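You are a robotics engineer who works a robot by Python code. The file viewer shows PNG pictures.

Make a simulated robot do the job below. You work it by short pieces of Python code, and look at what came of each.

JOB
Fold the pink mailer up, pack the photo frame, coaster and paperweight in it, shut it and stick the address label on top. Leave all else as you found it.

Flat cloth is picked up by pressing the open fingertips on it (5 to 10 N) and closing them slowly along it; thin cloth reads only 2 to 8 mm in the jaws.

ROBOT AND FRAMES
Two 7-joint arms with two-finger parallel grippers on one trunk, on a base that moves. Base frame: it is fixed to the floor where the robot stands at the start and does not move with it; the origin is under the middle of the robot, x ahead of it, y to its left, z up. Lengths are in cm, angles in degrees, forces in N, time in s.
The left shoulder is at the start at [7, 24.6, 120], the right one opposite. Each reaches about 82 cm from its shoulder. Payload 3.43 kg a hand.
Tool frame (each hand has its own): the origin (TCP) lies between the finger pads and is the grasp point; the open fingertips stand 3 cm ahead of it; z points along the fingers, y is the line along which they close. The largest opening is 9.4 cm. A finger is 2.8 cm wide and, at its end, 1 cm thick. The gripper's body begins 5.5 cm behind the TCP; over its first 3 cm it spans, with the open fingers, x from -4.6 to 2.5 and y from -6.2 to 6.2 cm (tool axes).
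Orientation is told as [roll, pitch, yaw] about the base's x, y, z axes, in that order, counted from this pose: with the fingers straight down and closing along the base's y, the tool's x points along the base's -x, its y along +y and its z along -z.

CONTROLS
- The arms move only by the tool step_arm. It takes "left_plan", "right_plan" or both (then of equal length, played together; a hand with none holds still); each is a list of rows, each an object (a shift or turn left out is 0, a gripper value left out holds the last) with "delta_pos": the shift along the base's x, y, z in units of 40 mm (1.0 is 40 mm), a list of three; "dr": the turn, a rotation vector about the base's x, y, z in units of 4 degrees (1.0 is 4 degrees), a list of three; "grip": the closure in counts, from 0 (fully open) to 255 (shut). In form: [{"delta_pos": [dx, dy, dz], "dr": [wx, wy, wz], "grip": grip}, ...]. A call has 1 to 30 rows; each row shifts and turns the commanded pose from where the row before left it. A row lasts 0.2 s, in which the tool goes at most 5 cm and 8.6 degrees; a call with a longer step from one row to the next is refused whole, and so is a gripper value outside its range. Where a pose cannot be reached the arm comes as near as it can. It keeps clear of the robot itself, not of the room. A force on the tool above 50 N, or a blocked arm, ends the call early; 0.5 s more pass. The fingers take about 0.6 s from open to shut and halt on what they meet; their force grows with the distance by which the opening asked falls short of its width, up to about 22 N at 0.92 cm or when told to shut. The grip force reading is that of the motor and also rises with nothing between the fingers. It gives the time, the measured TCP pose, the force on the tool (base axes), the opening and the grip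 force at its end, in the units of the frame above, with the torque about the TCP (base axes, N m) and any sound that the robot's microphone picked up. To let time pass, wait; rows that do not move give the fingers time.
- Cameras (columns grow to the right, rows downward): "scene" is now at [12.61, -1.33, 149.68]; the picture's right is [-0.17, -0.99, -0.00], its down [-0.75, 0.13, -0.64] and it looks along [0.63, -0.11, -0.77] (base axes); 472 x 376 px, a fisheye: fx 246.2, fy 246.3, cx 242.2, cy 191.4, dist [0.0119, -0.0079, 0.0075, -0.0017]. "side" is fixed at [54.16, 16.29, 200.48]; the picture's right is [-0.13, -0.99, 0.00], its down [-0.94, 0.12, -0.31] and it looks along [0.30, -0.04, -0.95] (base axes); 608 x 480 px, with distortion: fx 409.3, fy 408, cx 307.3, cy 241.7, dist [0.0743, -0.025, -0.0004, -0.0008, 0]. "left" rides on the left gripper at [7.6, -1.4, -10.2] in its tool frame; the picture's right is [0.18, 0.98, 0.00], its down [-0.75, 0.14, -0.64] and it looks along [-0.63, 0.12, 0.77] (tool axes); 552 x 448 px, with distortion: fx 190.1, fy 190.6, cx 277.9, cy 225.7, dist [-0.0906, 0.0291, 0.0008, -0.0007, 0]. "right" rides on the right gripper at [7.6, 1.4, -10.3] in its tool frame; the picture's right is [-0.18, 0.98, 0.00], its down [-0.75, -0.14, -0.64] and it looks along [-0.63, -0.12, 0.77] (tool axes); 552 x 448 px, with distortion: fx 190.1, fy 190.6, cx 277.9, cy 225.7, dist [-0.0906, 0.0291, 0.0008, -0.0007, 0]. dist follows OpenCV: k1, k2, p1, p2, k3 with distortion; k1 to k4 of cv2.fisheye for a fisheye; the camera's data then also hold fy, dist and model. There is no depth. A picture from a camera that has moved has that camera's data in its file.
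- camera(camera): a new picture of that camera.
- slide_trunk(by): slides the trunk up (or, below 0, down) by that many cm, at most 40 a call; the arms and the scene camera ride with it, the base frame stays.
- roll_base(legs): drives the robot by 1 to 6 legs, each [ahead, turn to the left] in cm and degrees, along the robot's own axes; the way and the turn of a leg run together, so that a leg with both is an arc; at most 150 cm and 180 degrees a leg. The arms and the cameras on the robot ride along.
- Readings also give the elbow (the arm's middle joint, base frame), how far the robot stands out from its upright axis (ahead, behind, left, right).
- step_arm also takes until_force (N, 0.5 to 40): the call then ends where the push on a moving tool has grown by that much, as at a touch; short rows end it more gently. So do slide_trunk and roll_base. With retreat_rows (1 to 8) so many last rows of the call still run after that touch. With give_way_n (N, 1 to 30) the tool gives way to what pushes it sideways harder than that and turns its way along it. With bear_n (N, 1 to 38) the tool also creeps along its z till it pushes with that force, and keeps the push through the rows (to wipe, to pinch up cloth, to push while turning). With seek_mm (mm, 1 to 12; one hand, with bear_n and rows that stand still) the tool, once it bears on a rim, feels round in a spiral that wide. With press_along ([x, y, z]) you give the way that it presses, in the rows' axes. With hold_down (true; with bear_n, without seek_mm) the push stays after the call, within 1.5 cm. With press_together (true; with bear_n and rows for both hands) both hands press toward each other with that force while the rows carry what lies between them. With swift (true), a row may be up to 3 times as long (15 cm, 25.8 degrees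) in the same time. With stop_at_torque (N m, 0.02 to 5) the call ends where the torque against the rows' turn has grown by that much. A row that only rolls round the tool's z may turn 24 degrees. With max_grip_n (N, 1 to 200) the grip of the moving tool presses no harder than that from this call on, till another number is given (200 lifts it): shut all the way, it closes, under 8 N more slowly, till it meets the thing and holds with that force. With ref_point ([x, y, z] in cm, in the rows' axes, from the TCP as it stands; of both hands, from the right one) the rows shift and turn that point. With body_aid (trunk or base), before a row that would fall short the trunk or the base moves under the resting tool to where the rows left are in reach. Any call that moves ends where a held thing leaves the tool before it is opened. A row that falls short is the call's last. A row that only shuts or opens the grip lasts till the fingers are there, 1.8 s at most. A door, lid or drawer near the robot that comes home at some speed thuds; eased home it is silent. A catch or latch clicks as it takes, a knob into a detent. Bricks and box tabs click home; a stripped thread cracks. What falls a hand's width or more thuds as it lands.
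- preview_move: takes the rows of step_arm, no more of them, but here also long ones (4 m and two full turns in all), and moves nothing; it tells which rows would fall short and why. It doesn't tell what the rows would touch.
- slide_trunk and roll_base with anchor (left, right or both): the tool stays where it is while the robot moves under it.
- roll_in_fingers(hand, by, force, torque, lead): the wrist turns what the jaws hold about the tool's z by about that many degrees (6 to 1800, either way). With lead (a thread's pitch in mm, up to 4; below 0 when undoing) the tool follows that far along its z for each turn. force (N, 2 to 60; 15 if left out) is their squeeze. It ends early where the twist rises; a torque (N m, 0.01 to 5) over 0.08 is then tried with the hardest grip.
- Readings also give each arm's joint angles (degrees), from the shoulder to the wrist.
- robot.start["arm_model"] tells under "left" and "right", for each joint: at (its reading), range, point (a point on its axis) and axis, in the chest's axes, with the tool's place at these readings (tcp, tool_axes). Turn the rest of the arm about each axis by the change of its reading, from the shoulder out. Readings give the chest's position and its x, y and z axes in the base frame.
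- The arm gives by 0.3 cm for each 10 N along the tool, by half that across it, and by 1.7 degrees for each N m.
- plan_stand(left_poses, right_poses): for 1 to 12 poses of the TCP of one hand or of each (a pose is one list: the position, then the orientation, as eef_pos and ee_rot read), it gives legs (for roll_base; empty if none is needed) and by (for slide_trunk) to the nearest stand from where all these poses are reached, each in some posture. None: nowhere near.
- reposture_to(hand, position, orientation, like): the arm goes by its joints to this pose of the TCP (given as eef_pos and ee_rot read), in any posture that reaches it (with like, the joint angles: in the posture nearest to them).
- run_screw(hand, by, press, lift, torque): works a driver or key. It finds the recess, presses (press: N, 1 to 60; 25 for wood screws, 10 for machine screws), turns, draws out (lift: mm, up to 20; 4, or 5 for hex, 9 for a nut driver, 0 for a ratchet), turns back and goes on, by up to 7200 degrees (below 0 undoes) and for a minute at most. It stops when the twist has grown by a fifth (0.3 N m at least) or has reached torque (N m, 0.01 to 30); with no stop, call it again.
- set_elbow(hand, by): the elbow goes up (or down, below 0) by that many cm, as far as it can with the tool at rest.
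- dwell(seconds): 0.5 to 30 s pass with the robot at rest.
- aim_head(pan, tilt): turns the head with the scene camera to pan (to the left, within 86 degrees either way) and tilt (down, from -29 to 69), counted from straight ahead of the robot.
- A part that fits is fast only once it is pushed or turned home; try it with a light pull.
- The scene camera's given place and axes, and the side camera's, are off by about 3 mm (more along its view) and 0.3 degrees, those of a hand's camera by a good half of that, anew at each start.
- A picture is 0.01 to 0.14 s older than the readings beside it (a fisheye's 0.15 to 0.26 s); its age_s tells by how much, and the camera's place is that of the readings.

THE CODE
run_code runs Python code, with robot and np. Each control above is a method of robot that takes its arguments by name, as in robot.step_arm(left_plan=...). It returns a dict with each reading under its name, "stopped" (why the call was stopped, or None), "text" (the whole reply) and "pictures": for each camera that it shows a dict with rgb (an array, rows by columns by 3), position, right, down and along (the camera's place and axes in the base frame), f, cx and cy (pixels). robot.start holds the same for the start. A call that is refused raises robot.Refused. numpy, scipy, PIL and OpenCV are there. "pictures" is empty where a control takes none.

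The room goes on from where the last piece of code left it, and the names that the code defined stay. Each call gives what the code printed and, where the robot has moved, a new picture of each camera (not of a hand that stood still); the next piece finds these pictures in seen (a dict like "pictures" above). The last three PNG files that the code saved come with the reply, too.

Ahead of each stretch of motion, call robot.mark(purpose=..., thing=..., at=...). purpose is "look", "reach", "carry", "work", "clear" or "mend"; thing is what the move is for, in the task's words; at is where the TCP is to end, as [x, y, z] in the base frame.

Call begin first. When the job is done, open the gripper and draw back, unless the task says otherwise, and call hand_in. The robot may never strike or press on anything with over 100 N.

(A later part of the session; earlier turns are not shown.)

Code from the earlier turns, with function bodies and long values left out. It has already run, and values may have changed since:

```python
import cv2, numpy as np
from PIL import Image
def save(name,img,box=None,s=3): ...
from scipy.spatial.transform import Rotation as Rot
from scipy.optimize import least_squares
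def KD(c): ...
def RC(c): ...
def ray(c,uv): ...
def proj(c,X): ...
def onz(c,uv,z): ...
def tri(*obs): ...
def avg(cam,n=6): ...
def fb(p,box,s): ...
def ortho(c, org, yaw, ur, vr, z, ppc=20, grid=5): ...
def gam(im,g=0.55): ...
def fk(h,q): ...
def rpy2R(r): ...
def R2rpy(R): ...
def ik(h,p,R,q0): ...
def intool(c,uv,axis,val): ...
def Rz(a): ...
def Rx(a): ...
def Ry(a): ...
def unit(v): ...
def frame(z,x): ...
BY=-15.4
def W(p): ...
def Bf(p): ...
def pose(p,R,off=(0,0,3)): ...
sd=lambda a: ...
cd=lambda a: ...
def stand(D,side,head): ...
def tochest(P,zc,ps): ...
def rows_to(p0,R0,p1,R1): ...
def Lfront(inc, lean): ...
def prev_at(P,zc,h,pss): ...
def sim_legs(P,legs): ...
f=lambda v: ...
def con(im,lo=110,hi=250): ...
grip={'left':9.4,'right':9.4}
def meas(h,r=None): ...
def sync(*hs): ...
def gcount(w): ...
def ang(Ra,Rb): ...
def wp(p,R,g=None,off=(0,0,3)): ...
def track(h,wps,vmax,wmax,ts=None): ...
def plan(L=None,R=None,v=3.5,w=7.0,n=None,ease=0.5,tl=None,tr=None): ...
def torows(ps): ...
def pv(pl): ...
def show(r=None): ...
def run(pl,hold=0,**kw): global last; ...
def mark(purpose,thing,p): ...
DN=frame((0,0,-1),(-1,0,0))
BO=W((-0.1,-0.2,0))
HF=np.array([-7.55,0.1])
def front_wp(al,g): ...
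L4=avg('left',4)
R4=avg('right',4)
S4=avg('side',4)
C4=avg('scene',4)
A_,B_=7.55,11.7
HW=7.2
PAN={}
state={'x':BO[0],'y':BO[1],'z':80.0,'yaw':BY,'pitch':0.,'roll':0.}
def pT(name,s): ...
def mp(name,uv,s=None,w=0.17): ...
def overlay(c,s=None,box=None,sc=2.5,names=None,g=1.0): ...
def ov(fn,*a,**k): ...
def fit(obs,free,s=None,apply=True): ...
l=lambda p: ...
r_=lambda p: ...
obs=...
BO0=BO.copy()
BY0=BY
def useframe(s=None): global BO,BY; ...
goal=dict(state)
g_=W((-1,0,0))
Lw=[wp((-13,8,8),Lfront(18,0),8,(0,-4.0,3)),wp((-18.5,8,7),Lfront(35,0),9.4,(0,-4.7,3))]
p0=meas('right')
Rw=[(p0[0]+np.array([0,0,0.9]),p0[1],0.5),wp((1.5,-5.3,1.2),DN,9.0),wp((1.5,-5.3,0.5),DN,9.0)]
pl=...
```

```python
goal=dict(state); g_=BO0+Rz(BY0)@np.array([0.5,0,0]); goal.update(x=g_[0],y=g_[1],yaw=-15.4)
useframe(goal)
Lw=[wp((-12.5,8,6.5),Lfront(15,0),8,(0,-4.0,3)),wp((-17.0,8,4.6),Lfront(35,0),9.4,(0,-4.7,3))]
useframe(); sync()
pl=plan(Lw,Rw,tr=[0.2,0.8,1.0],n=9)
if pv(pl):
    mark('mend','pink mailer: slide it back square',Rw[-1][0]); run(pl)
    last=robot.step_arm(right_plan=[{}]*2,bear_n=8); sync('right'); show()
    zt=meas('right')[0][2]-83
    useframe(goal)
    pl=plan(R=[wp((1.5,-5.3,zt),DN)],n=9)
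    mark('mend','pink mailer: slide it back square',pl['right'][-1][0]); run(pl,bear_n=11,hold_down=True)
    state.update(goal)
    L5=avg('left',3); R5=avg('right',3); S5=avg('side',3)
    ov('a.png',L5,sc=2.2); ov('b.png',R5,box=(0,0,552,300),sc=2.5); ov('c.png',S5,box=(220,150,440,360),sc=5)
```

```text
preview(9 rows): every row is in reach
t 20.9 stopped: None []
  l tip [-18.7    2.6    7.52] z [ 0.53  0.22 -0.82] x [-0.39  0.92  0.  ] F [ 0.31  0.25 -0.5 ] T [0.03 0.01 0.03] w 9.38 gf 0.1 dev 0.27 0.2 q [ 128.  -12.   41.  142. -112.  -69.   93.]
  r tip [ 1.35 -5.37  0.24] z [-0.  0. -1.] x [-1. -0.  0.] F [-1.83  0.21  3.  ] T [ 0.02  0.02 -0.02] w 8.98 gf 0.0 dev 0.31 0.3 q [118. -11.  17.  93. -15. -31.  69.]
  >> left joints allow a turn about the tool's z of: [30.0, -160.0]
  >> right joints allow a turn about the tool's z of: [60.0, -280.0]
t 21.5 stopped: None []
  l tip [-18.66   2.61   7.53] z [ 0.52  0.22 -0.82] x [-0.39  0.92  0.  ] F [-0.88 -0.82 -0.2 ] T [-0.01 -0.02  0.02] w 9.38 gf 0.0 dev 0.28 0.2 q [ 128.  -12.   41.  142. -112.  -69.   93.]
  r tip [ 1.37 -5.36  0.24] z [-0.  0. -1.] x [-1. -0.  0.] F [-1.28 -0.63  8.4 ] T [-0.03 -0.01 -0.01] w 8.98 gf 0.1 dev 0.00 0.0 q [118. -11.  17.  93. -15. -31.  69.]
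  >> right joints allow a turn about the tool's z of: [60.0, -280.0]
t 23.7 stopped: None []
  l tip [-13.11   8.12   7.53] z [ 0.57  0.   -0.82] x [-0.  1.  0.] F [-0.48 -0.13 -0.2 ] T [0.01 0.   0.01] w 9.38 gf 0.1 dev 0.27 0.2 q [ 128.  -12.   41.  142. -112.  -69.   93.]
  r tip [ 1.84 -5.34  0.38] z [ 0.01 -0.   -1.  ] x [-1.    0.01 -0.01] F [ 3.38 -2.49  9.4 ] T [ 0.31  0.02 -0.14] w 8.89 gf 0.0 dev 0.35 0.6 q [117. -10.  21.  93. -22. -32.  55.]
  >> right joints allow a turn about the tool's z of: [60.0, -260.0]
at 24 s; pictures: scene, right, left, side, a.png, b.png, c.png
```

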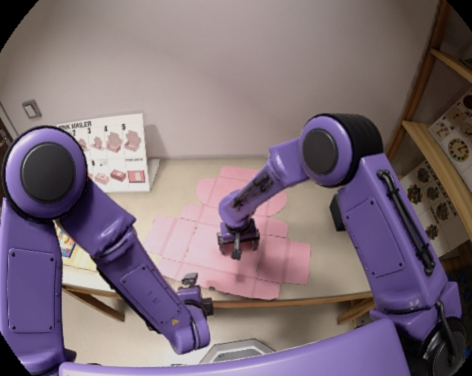

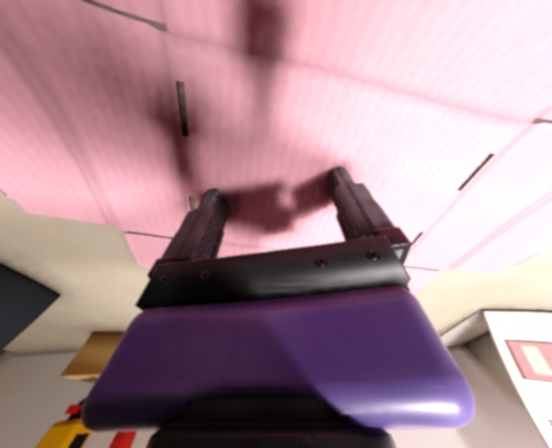

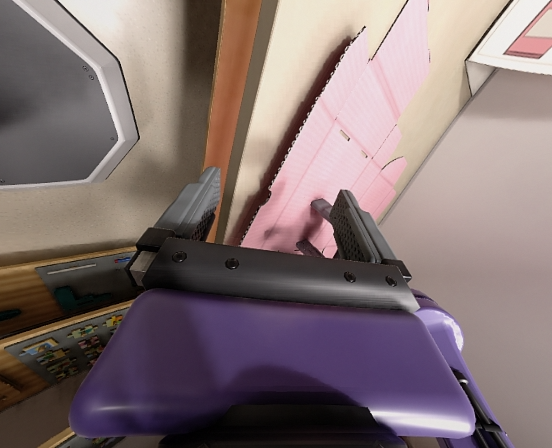

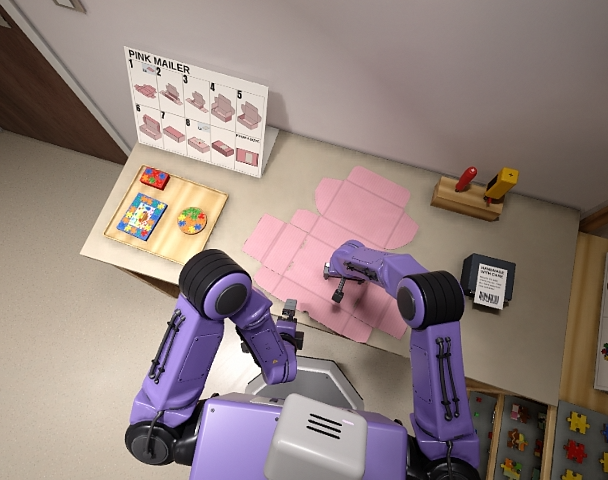

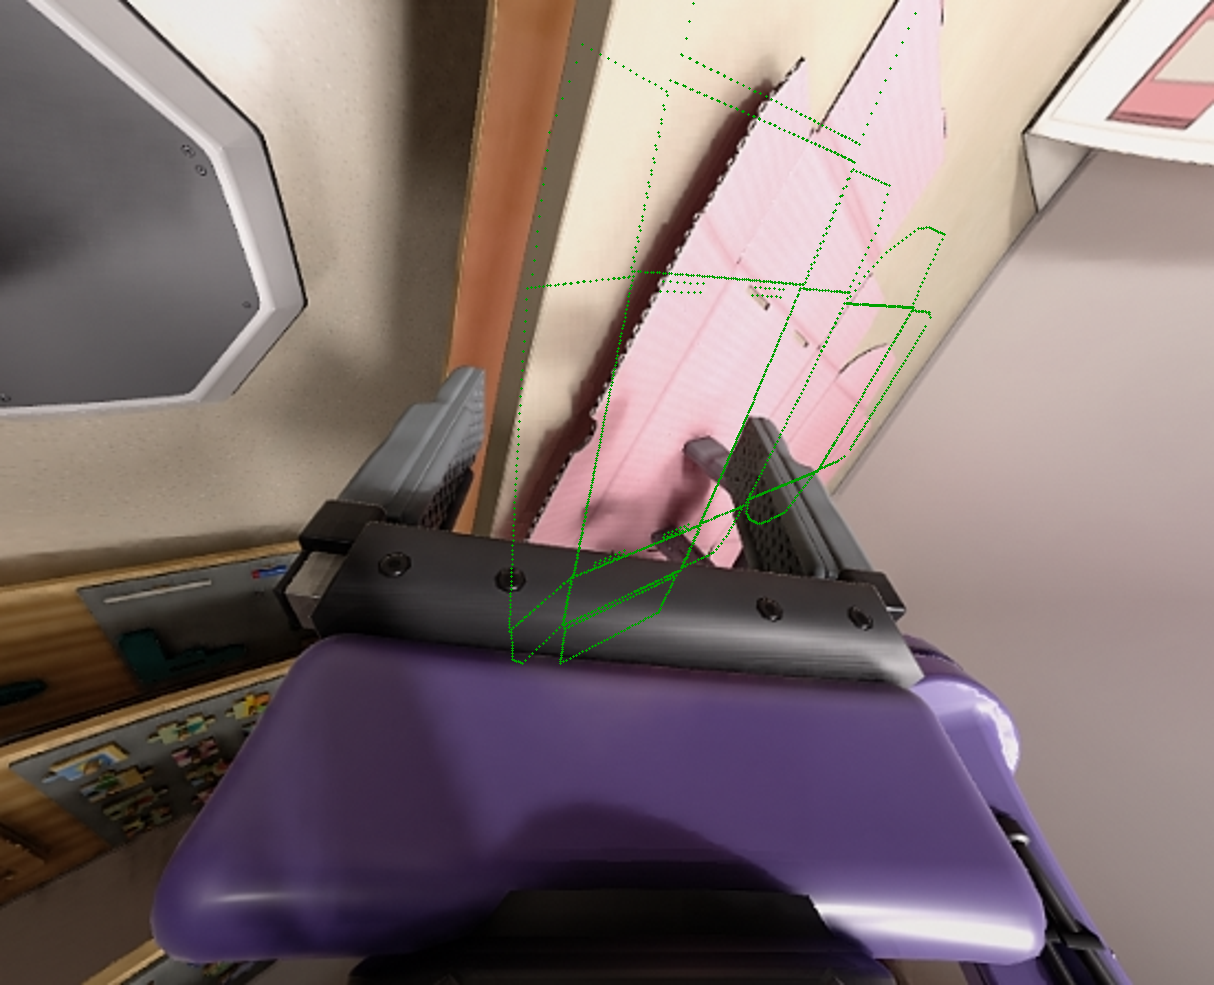

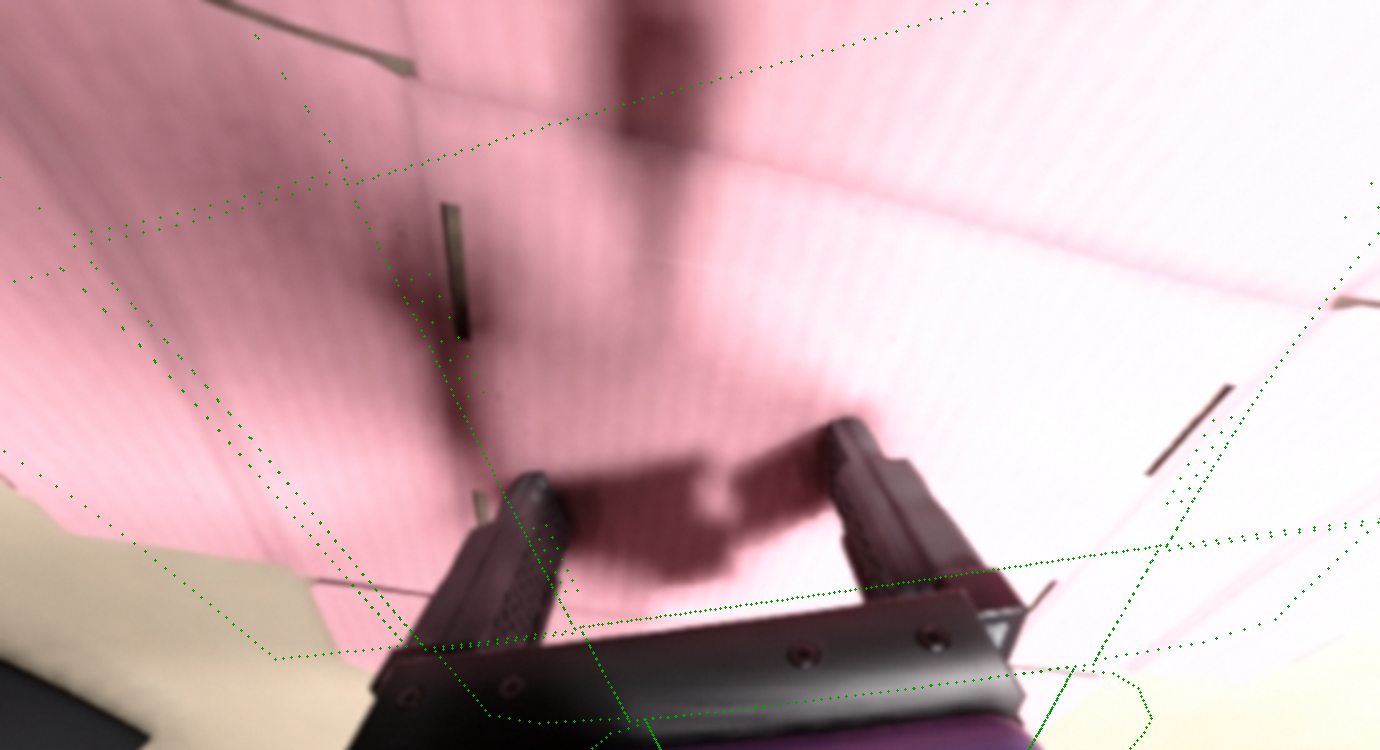

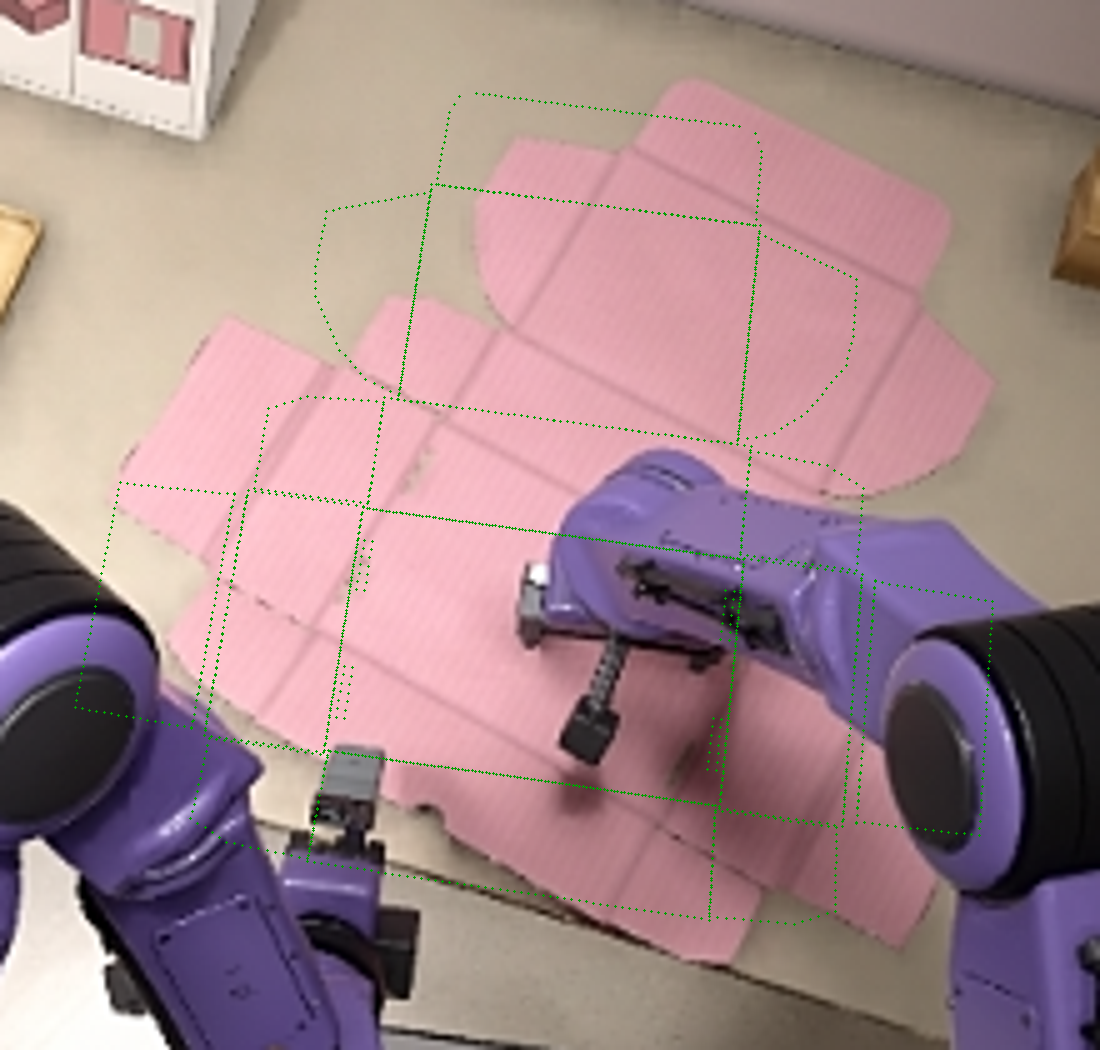

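```python
state.update(x=82.0,y=5.3,yaw=-38.0,front=19)
r_=lambda p:fb(p,(0,0),2.5); l=lambda p:fb(p,(0,0),2.2)
obs=[(R5,'base',(-3.95,-11.05),r_((456,275))),(R5,'base',(-3.95,11.05),r_((1189,429))),(R5,'base',(-7.7,-11.5),r_((416,70))),(R5,'base',(-7.7,11.5),r_((1336,303))),(R5,'outR',(7.7,-18.5),r_((316,578))),
 (L5,'base',(-3.95,11.05),l((759,298))),(L5,'base',(3.95,11.05),l((802,338))),(L5,'feL',(-13.1,18.5),l((804,57))),(L5,'base',(-7.7,11.5),l((737,263))),(L5,'front',(-14.75,1.1),l((596,414))),(L5,'front',(-14.75,-1.1),l((573,453)))]
fit(obs,['x','y','yaw','front']); useframe(); show()
ov('a.png',L5,box=(200,0,480,280),sc=4)
```

```text
{'x': np.float64(81.75), 'y': np.float64(5.23), 'yaw': np.float64(-37.23), 'front': np.float64(19.24)} res [3.2 4.4 1.3 4.6 3.4 1.5 2.  1.3 2.4 3.2 1. ]
t 23.7 stopped: None []
  l tip [-18.03   2.84   7.53] z [ 0.53  0.21 -0.82] x [-0.37  0.93  0.  ] F [-0.4 -0.3 -0.2] T [0.01 0.01 0.01] w 9.38 gf 0.1 dev 0.27 0.2 q [ 128.  -12.   41.  142. -112.  -69.   93.]
  r tip [ 0.85 -4.09  0.38] z [ 0.01  0.   -1.  ] x [-0.93 -0.37 -0.01] F [ 4.07 -1.05  9.4 ] T [ 0.28  0.13 -0.14] w 8.89 gf 0.0 dev 0.35 0.6 q [117. -10.  21.  93. -22. -32.  55.]
  >> right joints allow a turn about the tool's z of: [60.0, -260.0]
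at 24 s; pictures: a.png
```

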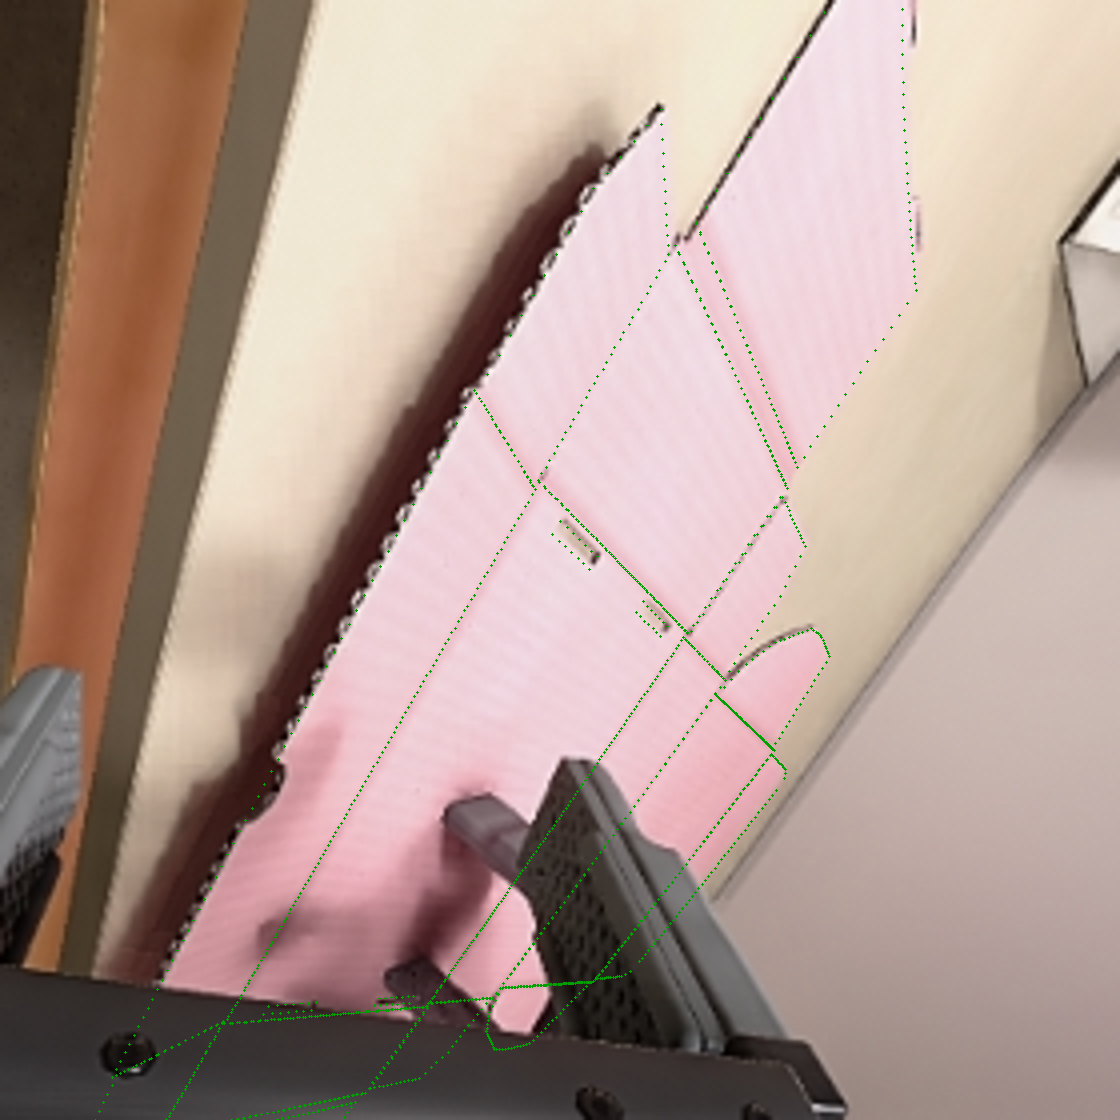

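```python
sync('left')
R45=Lfront(45,0)
def lw(u,w,g,R=R45,v=4.5): return wp((u,v,w),R,g,(0,-g/2,3))
Lw=[lw(-17.6,3.0,6,Lfront(42,0)),lw(-15.6,1.3,4.2),lw(-13.4,1.1,4.0),lw(-11.7,1.6,3.2),lw(-9.95,2.35,1.6)]
pl=plan(Lw,v=1.6,w=5)
if pv(pl):
    mark('reach','front wall of the pink mailer',Lw[-1][0]); run(pl,until_force=9)
    L6=avg('left',2); s=dict(state,front=45); ov('a.png',L6,s,box=(130,0,480,280),sc=3.5)
```

```text
preview(10 rows): every row is in reach
t 28.7 stopped: stopped in row 10 (left hand): the force on the tool changed by as much as was asked; the commanded pose now lies on the row's line, as far along as the tool got []
  l tip [-11.4    4.7    2.45] z [ 0.71  0.   -0.71] x [0. 1. 0.] F [-0.92  0.05 -1.2 ] T [-0.01  0.    0.02] w 1.57 gf 0.5 dev 2.08 0.2 q [ 115.   -8.   23.  132. -150.  -73.   90.]
  r tip [ 0.68 -3.97  0.24] z [ 0. -0. -1.] x [-0.93 -0.37 -0.  ] F [ 2.22  0.55 10.  ] T [ 0.24  0.05 -0.22] w 8.96 gf 0.0 dev 0.27 0.1 q [117. -10.  21.  93. -22. -33.  55.]
  >> left joints allow a turn about the tool's z of: [20.0, -180.0]
  >> stopped in row 10 (left hand): the force on the tool changed by as much as was asked; the commanded pose now lies on the row's line, as far along as the tool got
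at 29 s; pictures: scene, left, side, a.png
```

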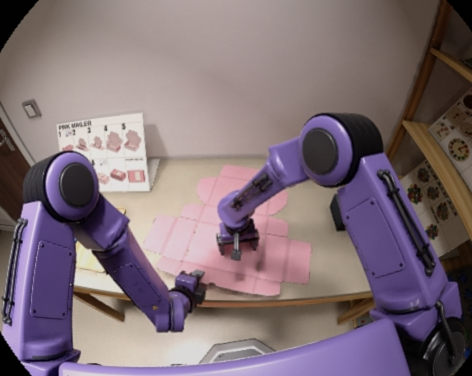

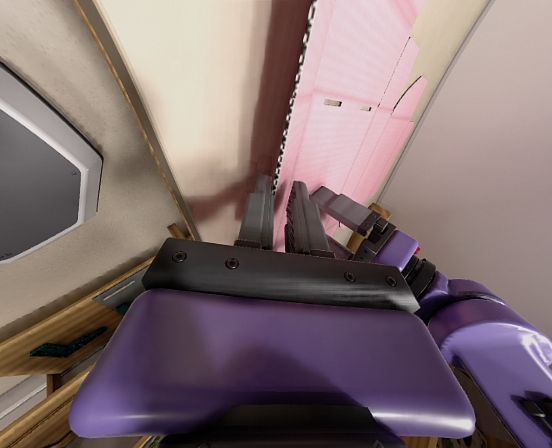

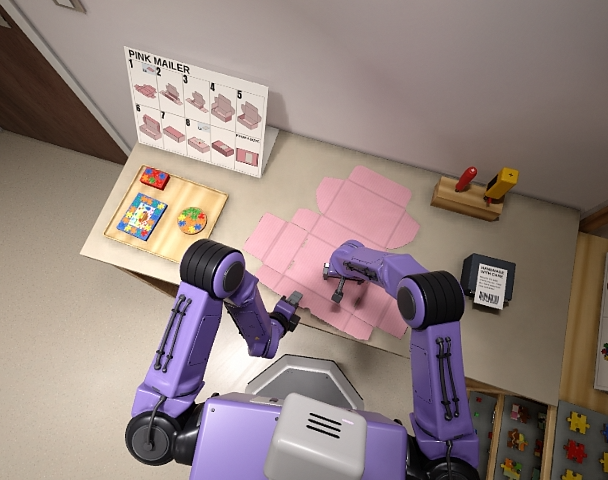

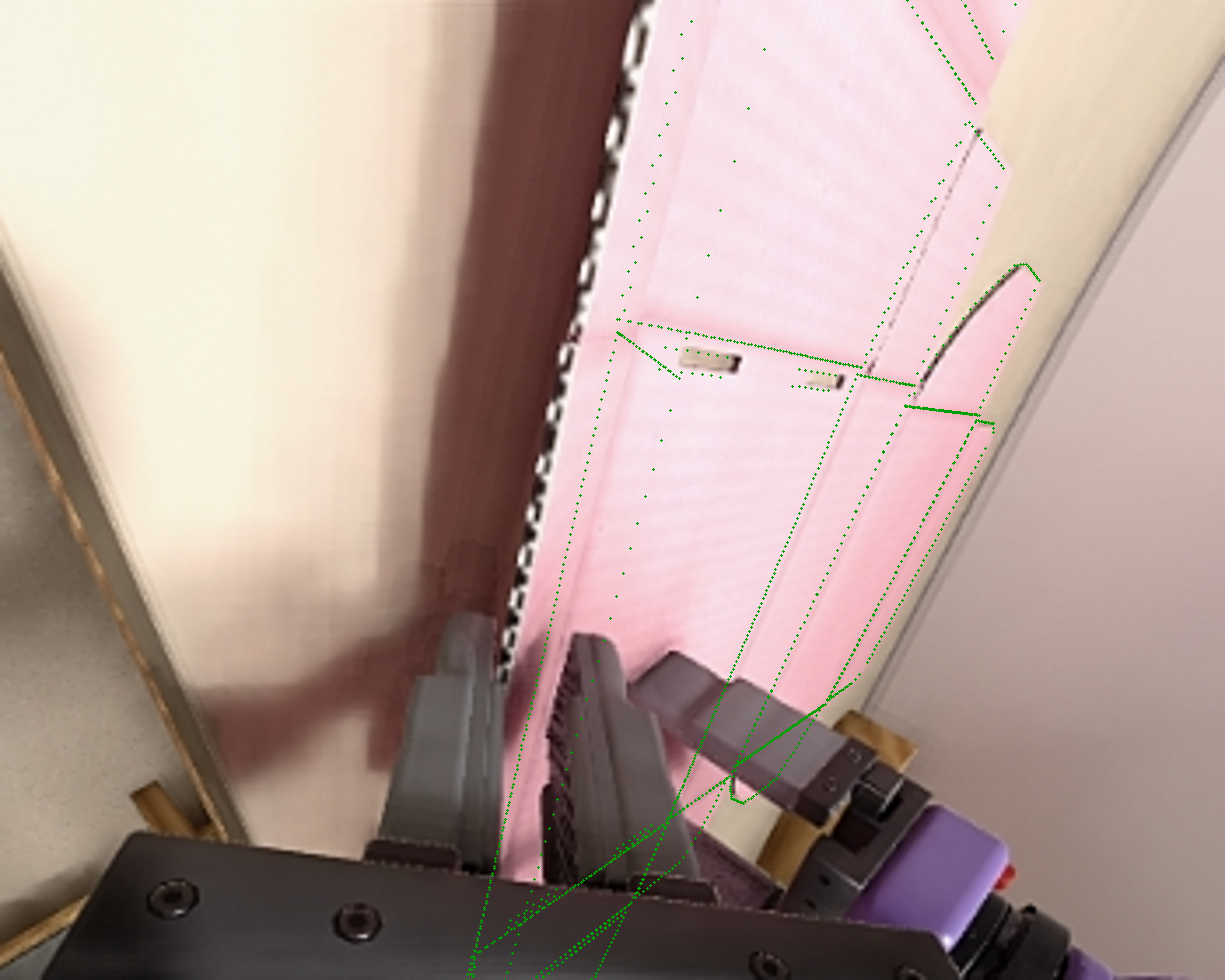

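```python
R6=avg('right',3)
l=lambda p:fb(p,(130,0),3.5)
obs=[(L6,'base',(-3.95,11.2),l((710,359))),(L6,'base',(3.95,11.2),l((824,381))),(L6,'base',(7.7,11.5),l((869,371))),(L6,'outL',(7.7,18.5),l((979,130))),(L6,'base',(-7.55,11.55),l((640,322))),(L6,'front',(-14.7,11.45),l((584,340))),(L6,'dustL',(26.9,17),l((1040,280)))]
state['front']=30
fit(obs,['x','y','yaw','front']); useframe(); show()
ov('a.png',L6,box=(130,0,480,280),sc=3.5); ov('b.png',R6,box=(0,0,552,300),sc=2.5)
```

```text
{'x': np.float64(82.39), 'y': np.float64(4.82), 'yaw': np.float64(-37.48), 'front': np.float64(29.81)} res [1.3 1.7 1.  1.5 1.1 0.2 1. ]
t 28.7 stopped: stopped in row 10 (left hand): the force on the tool changed by as much as was asked; the commanded pose now lies on the row's line, as far along as the tool got []
  l tip [-12.18   4.58   2.45] z [ 0.71  0.   -0.71] x [-0.  1.  0.] F [-0.92  0.05 -1.2 ] T [-0.01  0.    0.02] w 1.57 gf 0.5 dev 0.00 0.0 q [ 115.   -8.   23.  132. -150.  -73.   90.]
  r tip [-0.06 -4.04  0.24] z [ 0. -0. -1.] x [-0.93 -0.37 -0.  ] F [ 2.21  0.56 10.  ] T [ 0.24  0.05 -0.22] w 8.96 gf 0.0 dev 0.27 0.1 q [117. -10.  21.  93. -22. -33.  55.]
  >> left joints allow a turn about the tool's z of: [20.0, -180.0]
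  >> stopped in row 10 (left hand): the force on the tool changed by as much as was asked; the commanded pose now lies on the row's line, as far along as the tool got
at 29 s; pictures: a.png, b.png
```

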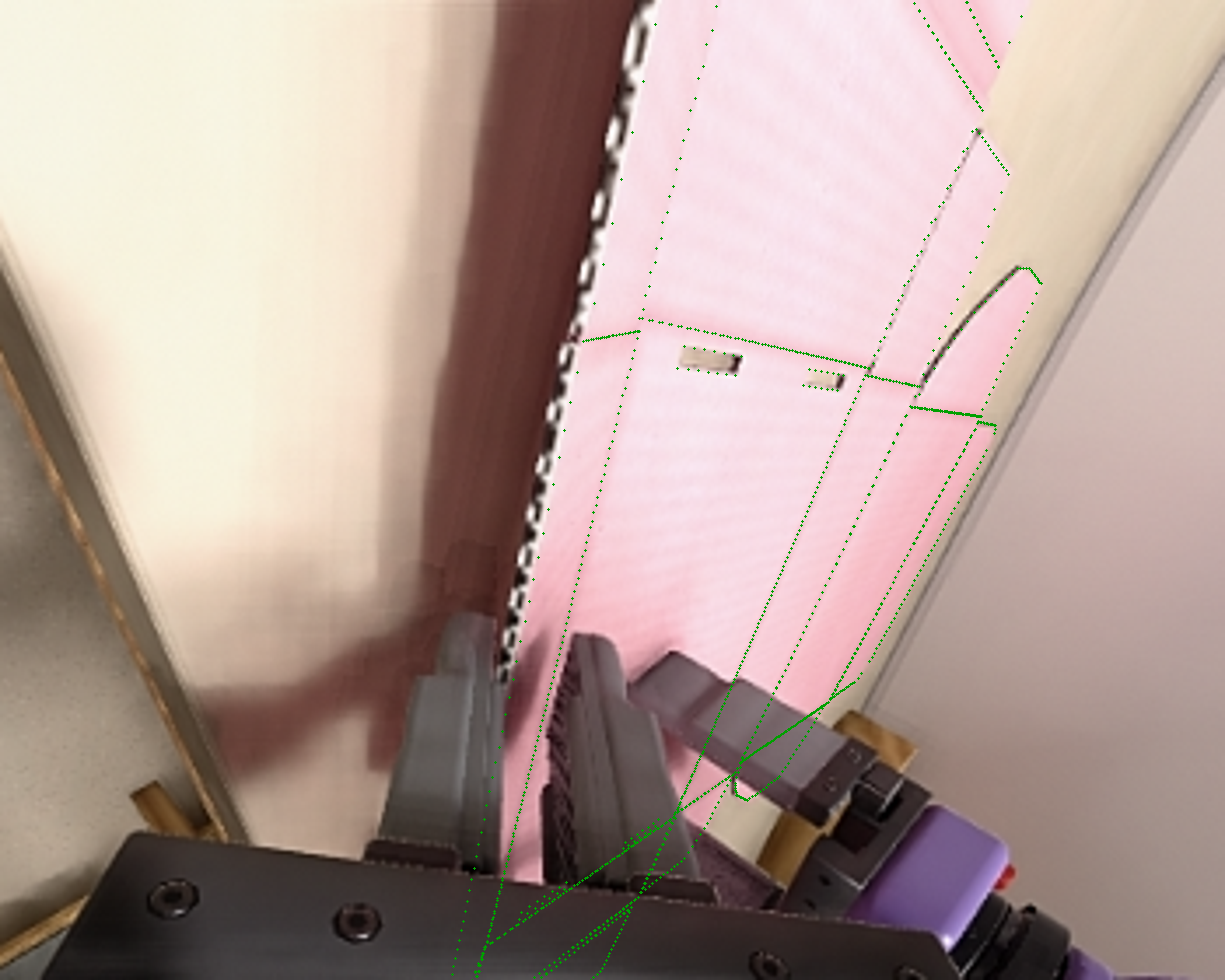

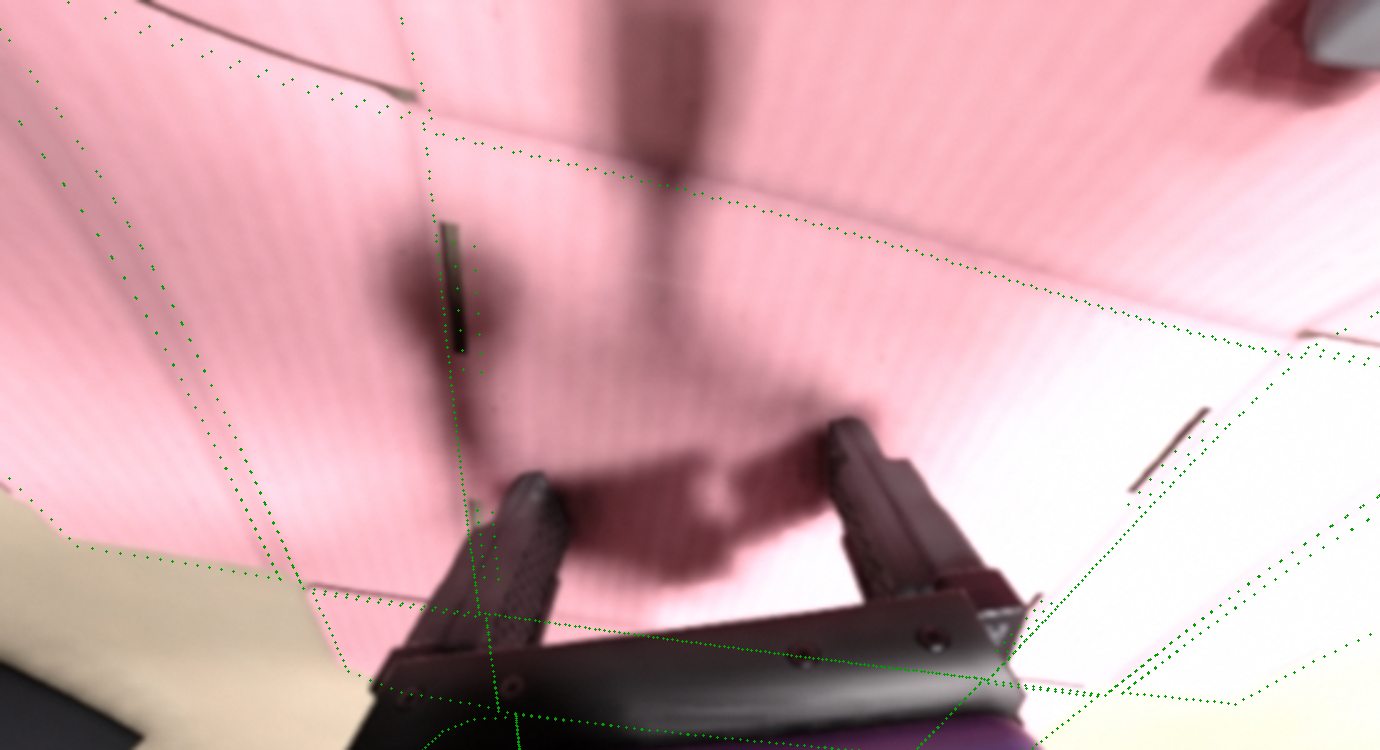

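```python
state['x']-=0.1; state['y']+=0.0; useframe(); grip['left']=1.6
def fw(al,r,inc,g,v=4.5):
    T=HF+r*np.array([-cd(al),sd(al)])+0.09*np.array([-sd(al),-cd(al)]); return wp((T[0],v,T[1]),Lfront(inc,0),g,(0,-g/2,3))
Lw=[fw(38,5.3,45,1.8),fw(52,5.1,44,1.8),fw(55,3.2,42,1.8),fw(55,3.2,35,1.8)]
pl=plan(Lw,v=1.0,w=4)
if pv(pl):
    mark('reach','front wall of the pink mailer',Lw[-1][0]); ok=run(pl,until_force=9)
    L6=avg('left',2); s=dict(state,front=55); ov('a.png',L6,s,box=(130,0,480,280),sc=3.5)
```

```text
preview(7 rows): every row is in reach
t 31.7 stopped: None []
  l tip [-8.62  4.23  3.16] z [ 0.58 -0.   -0.82] x [ 0.  1. -0.] F [-3.51 -0.68 -2.4 ] T [ 0.03 -0.   -0.02] w 1.83 gf 2.0 dev 0.28 0.2 q [ 122.   -8.   26.  126. -147.  -47.   74.]
  r tip [ 0.03 -3.96  0.24] z [ 0.  0. -1.] x [-0.93 -0.38 -0.  ] F [ 1.44  0.1  12.1 ] T [ 0.21  0.09 -0.12] w 8.94 gf 0.0 dev 0.28 0.2 q [117. -10.  21.  93. -23. -33.  55.]
  >> left joints allow a turn about the tool's z of: [30.0, -220.0]
at 32 s; pictures: scene, left, side, a.png
```

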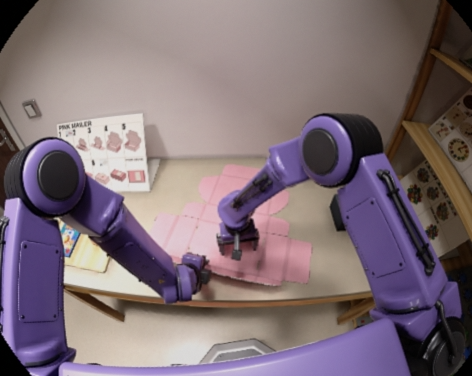

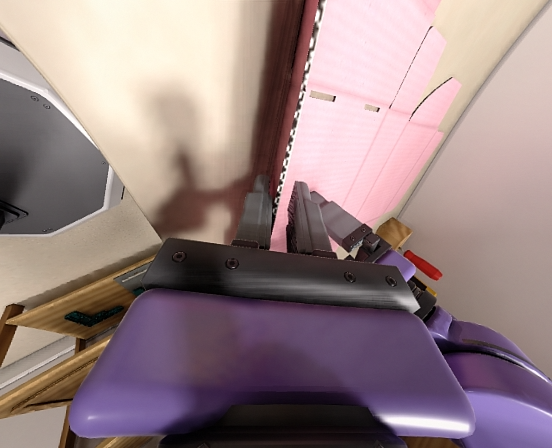

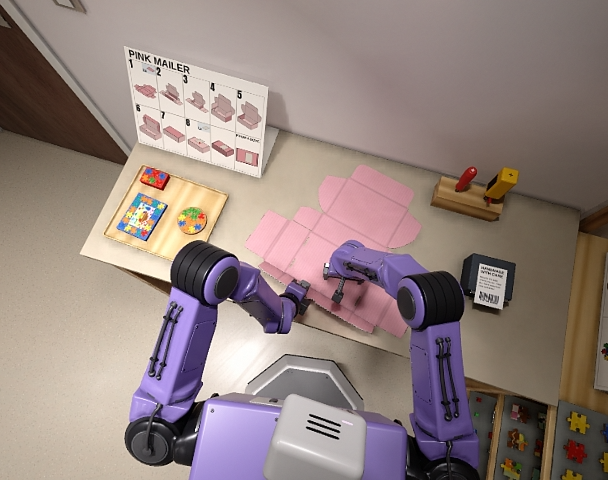

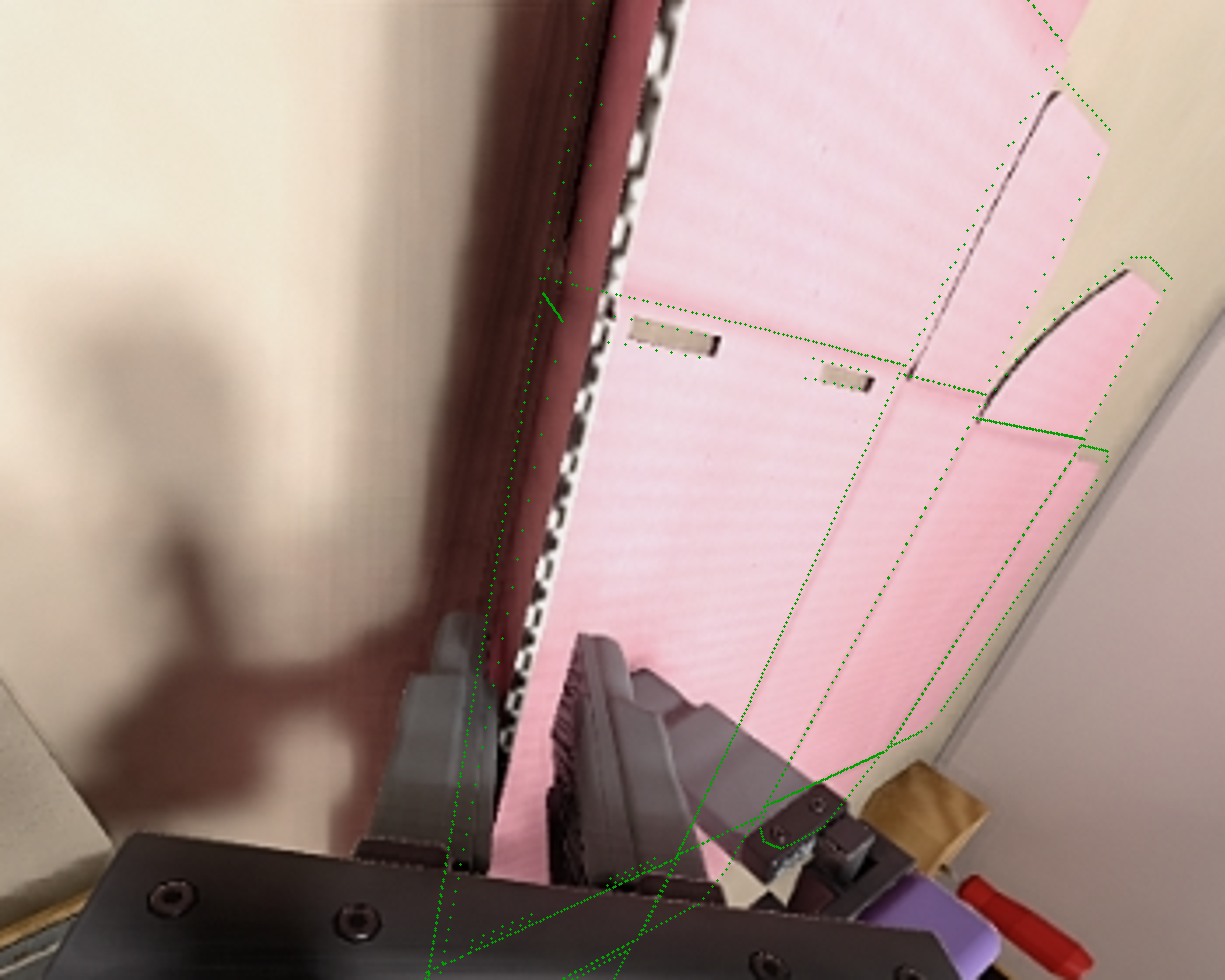

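```python
sync('right')
Lw=[fw(57,3.2,33,0.0)]
a=Lw[0]; Lw=[(a[0]+Rz(BY)@np.array([0.25,0,0]),a[1],0.0)]
pl=plan(Lw,n=4,ease=0)
mark('reach','front wall of the pink mailer',Lw[-1][0]); run(pl)
BOg=BO0+Rz(BY0)@np.array([0,1.5,0]); BYg=-15.4
def wpg(p,R,g=None,off=(0,0,3)):
    Rw=Rz(BYg)@R; return (BOg+Rz(BYg)@np.array(p,float)-Rw@np.array(off,float),Rw,g)
p0=meas('right')
Rw=[(p0[0]+np.array([0,-0.5,4]),p0[1],9.0),wpg((9,-20,11),frame((0,1,-1),(-1,0,0)),9.4)]
pl=plan(R=Rw)
if pv(pl):
    mark('clear','pink mailer',Rw[-1][0]); run(pl)
L7=avg('left',3); ov('a.png',L7,dict(state,front=57),box=(130,0,480,280),sc=3.5)
```

```text
t 33.0 stopped: None []
  l tip [-9.08  4.27  2.74] z [ 0.55 -0.   -0.84] x [0.01 1.   0.  ] F [-4.18 -1.94 -0.5 ] T [ 0.13  0.03 -0.23] w 0.72 gf 21.6 dev 0.23 0.5 q [ 123.   -8.   26.  126. -147.  -44.   73.]
  r tip [ 0.03 -3.96  0.24] z [ 0.  0. -1.] x [-0.93 -0.38 -0.  ] F [3.8  1.78 9.7 ] T [ 0.21  0.04 -0.09] w 8.94 gf 0.1 dev 0.00 0.0 q [117. -10.  21.  93. -22. -33.  55.]
  >> left joints allow a turn about the tool's z of: [30.0, -220.0]
preview(8 rows): every row is in reach
t 35.2 stopped: None []
  l tip [-8.84  4.44  2.83] z [ 0.56  0.   -0.83] x [-0.  1.  0.] F [0.54 0.29 0.8 ] T [ 0.16 -0.19 -0.04] w 0.74 gf 21.6 dev 0.26 0.8 q [ 123.   -8.   26.  126. -146.  -45.   73.]
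  r tip [ 11.33 -14.03  10.35] z [-0.27  0.65 -0.71] x [-0.92 -0.38 -0.  ] F [-0.4 -0.3  0.8] T [-0.03 -0.01  0.01] w 9.26 gf 0.0 dev 0.68 0.5 q [106.  51.  43.  86.  -4. -58.   7.]
  >> right joints allow a turn about the tool's z of: [200.0, -200.0]
at 35 s; pictures: scene, right, left, side, a.png
```

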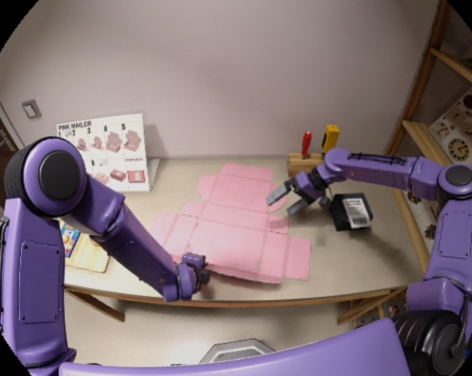

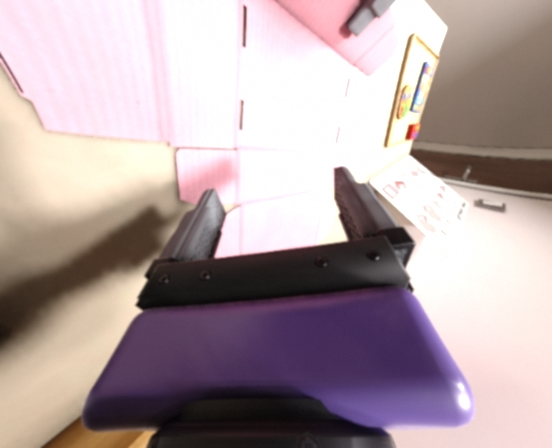

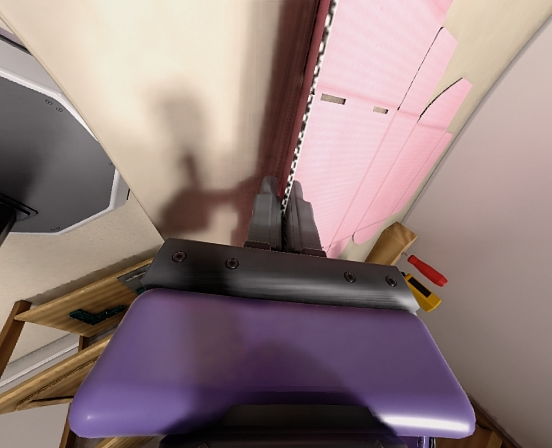

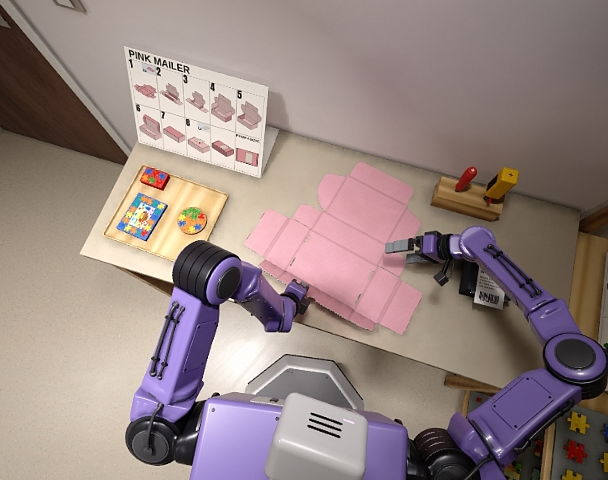

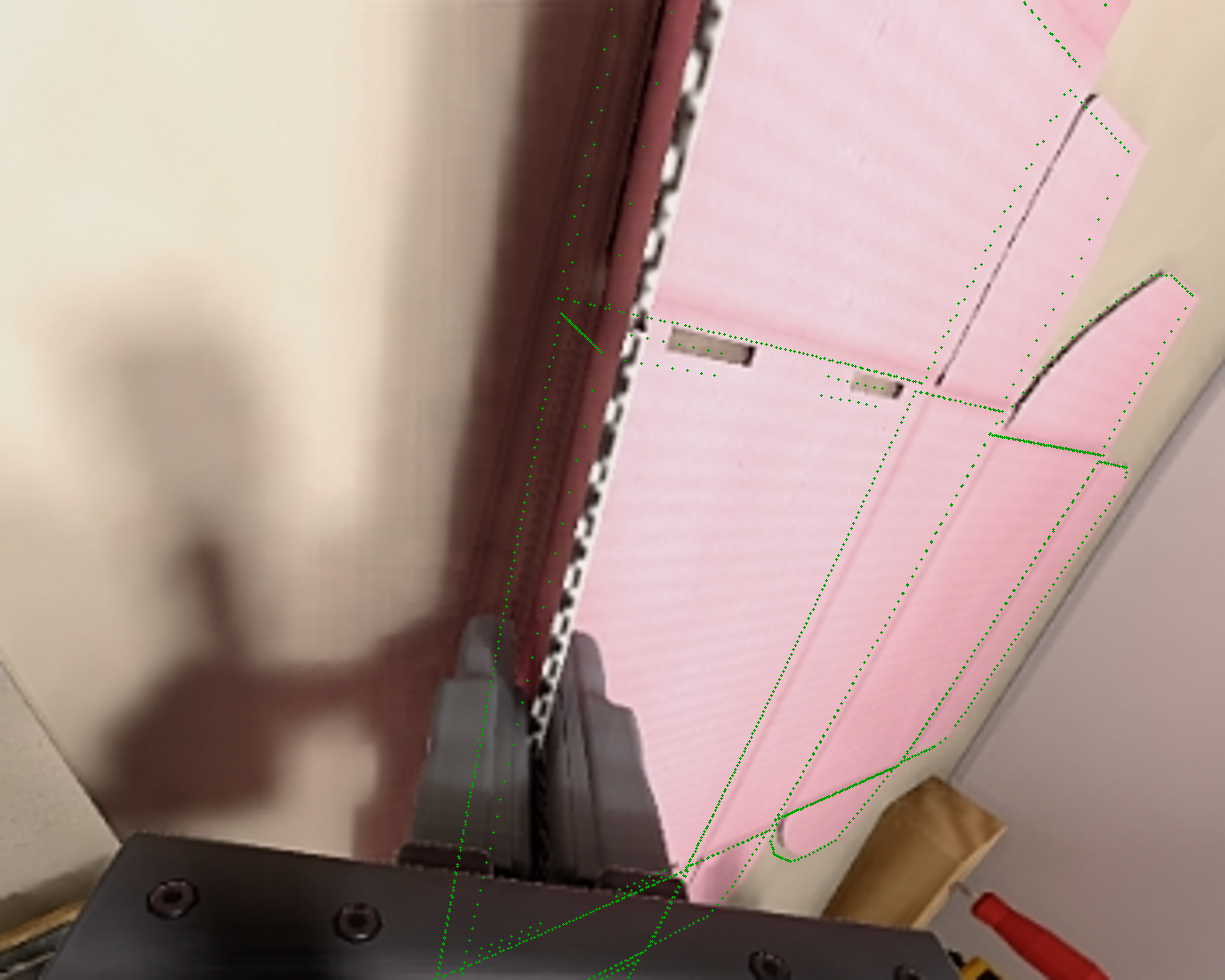

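```python
R7=avg('right',3); C7=avg('scene',3)
l=lambda p:fb(p,(130,0),3.5)
obs=[(L7,'base',(-3.95,11.2),l((711,347))),(L7,'base',(3.95,11.2),l((877,385))),(L7,'base',(7.7,11.5),l((938,383))),(L7,'outL',(7.7,18.5),l((1092,96))),(L7,'front',(-14.7,11.45),l((636,368))),(L7,'dustL',(26.9,17),l((1196,296))),(L7,'beL',(13.1,18.5),l((1146,148)))]
state['front']=57
fit(obs,['x','y','yaw','front']); useframe(); show()
save('a.png',gam(L7['rgb'],0.6),(230,150,340,260),10)
ov('b.png',R7,box=(0,0,552,260),sc=2.5)
ov('c.png',L7,box=(130,0,480,280),sc=3.5)
```

```text
{'x': np.float64(83.39), 'y': np.float64(4.06), 'yaw': np.float64(-36.81), 'front': np.float64(53.62)} res [2.3 0.6 1.6 1.6 1.6 3.6 0.9]
t 35.2 stopped: None []
  l tip [-10.12   4.5    2.83] z [ 0.56 -0.   -0.83] x [0.01 1.   0.  ] F [0.54 0.28 0.8 ] T [ 0.16 -0.19 -0.04] w 0.74 gf 21.6 dev 0.26 0.8 q [ 123.   -8.   26.  126. -146.  -45.   73.]
  r tip [  9.83 -14.21  10.35] z [-0.26  0.65 -0.71] x [-0.93 -0.37 -0.  ] F [-0.4 -0.3  0.8] T [-0.03 -0.01  0.01] w 9.26 gf 0.0 dev 0.68 0.5 q [106.  51.  43.  86.  -4. -58.   7.]
  >> right joints allow a turn about the tool's z of: [200.0, -200.0]
at 35 s; pictures: a.png, b.png, c.png
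```

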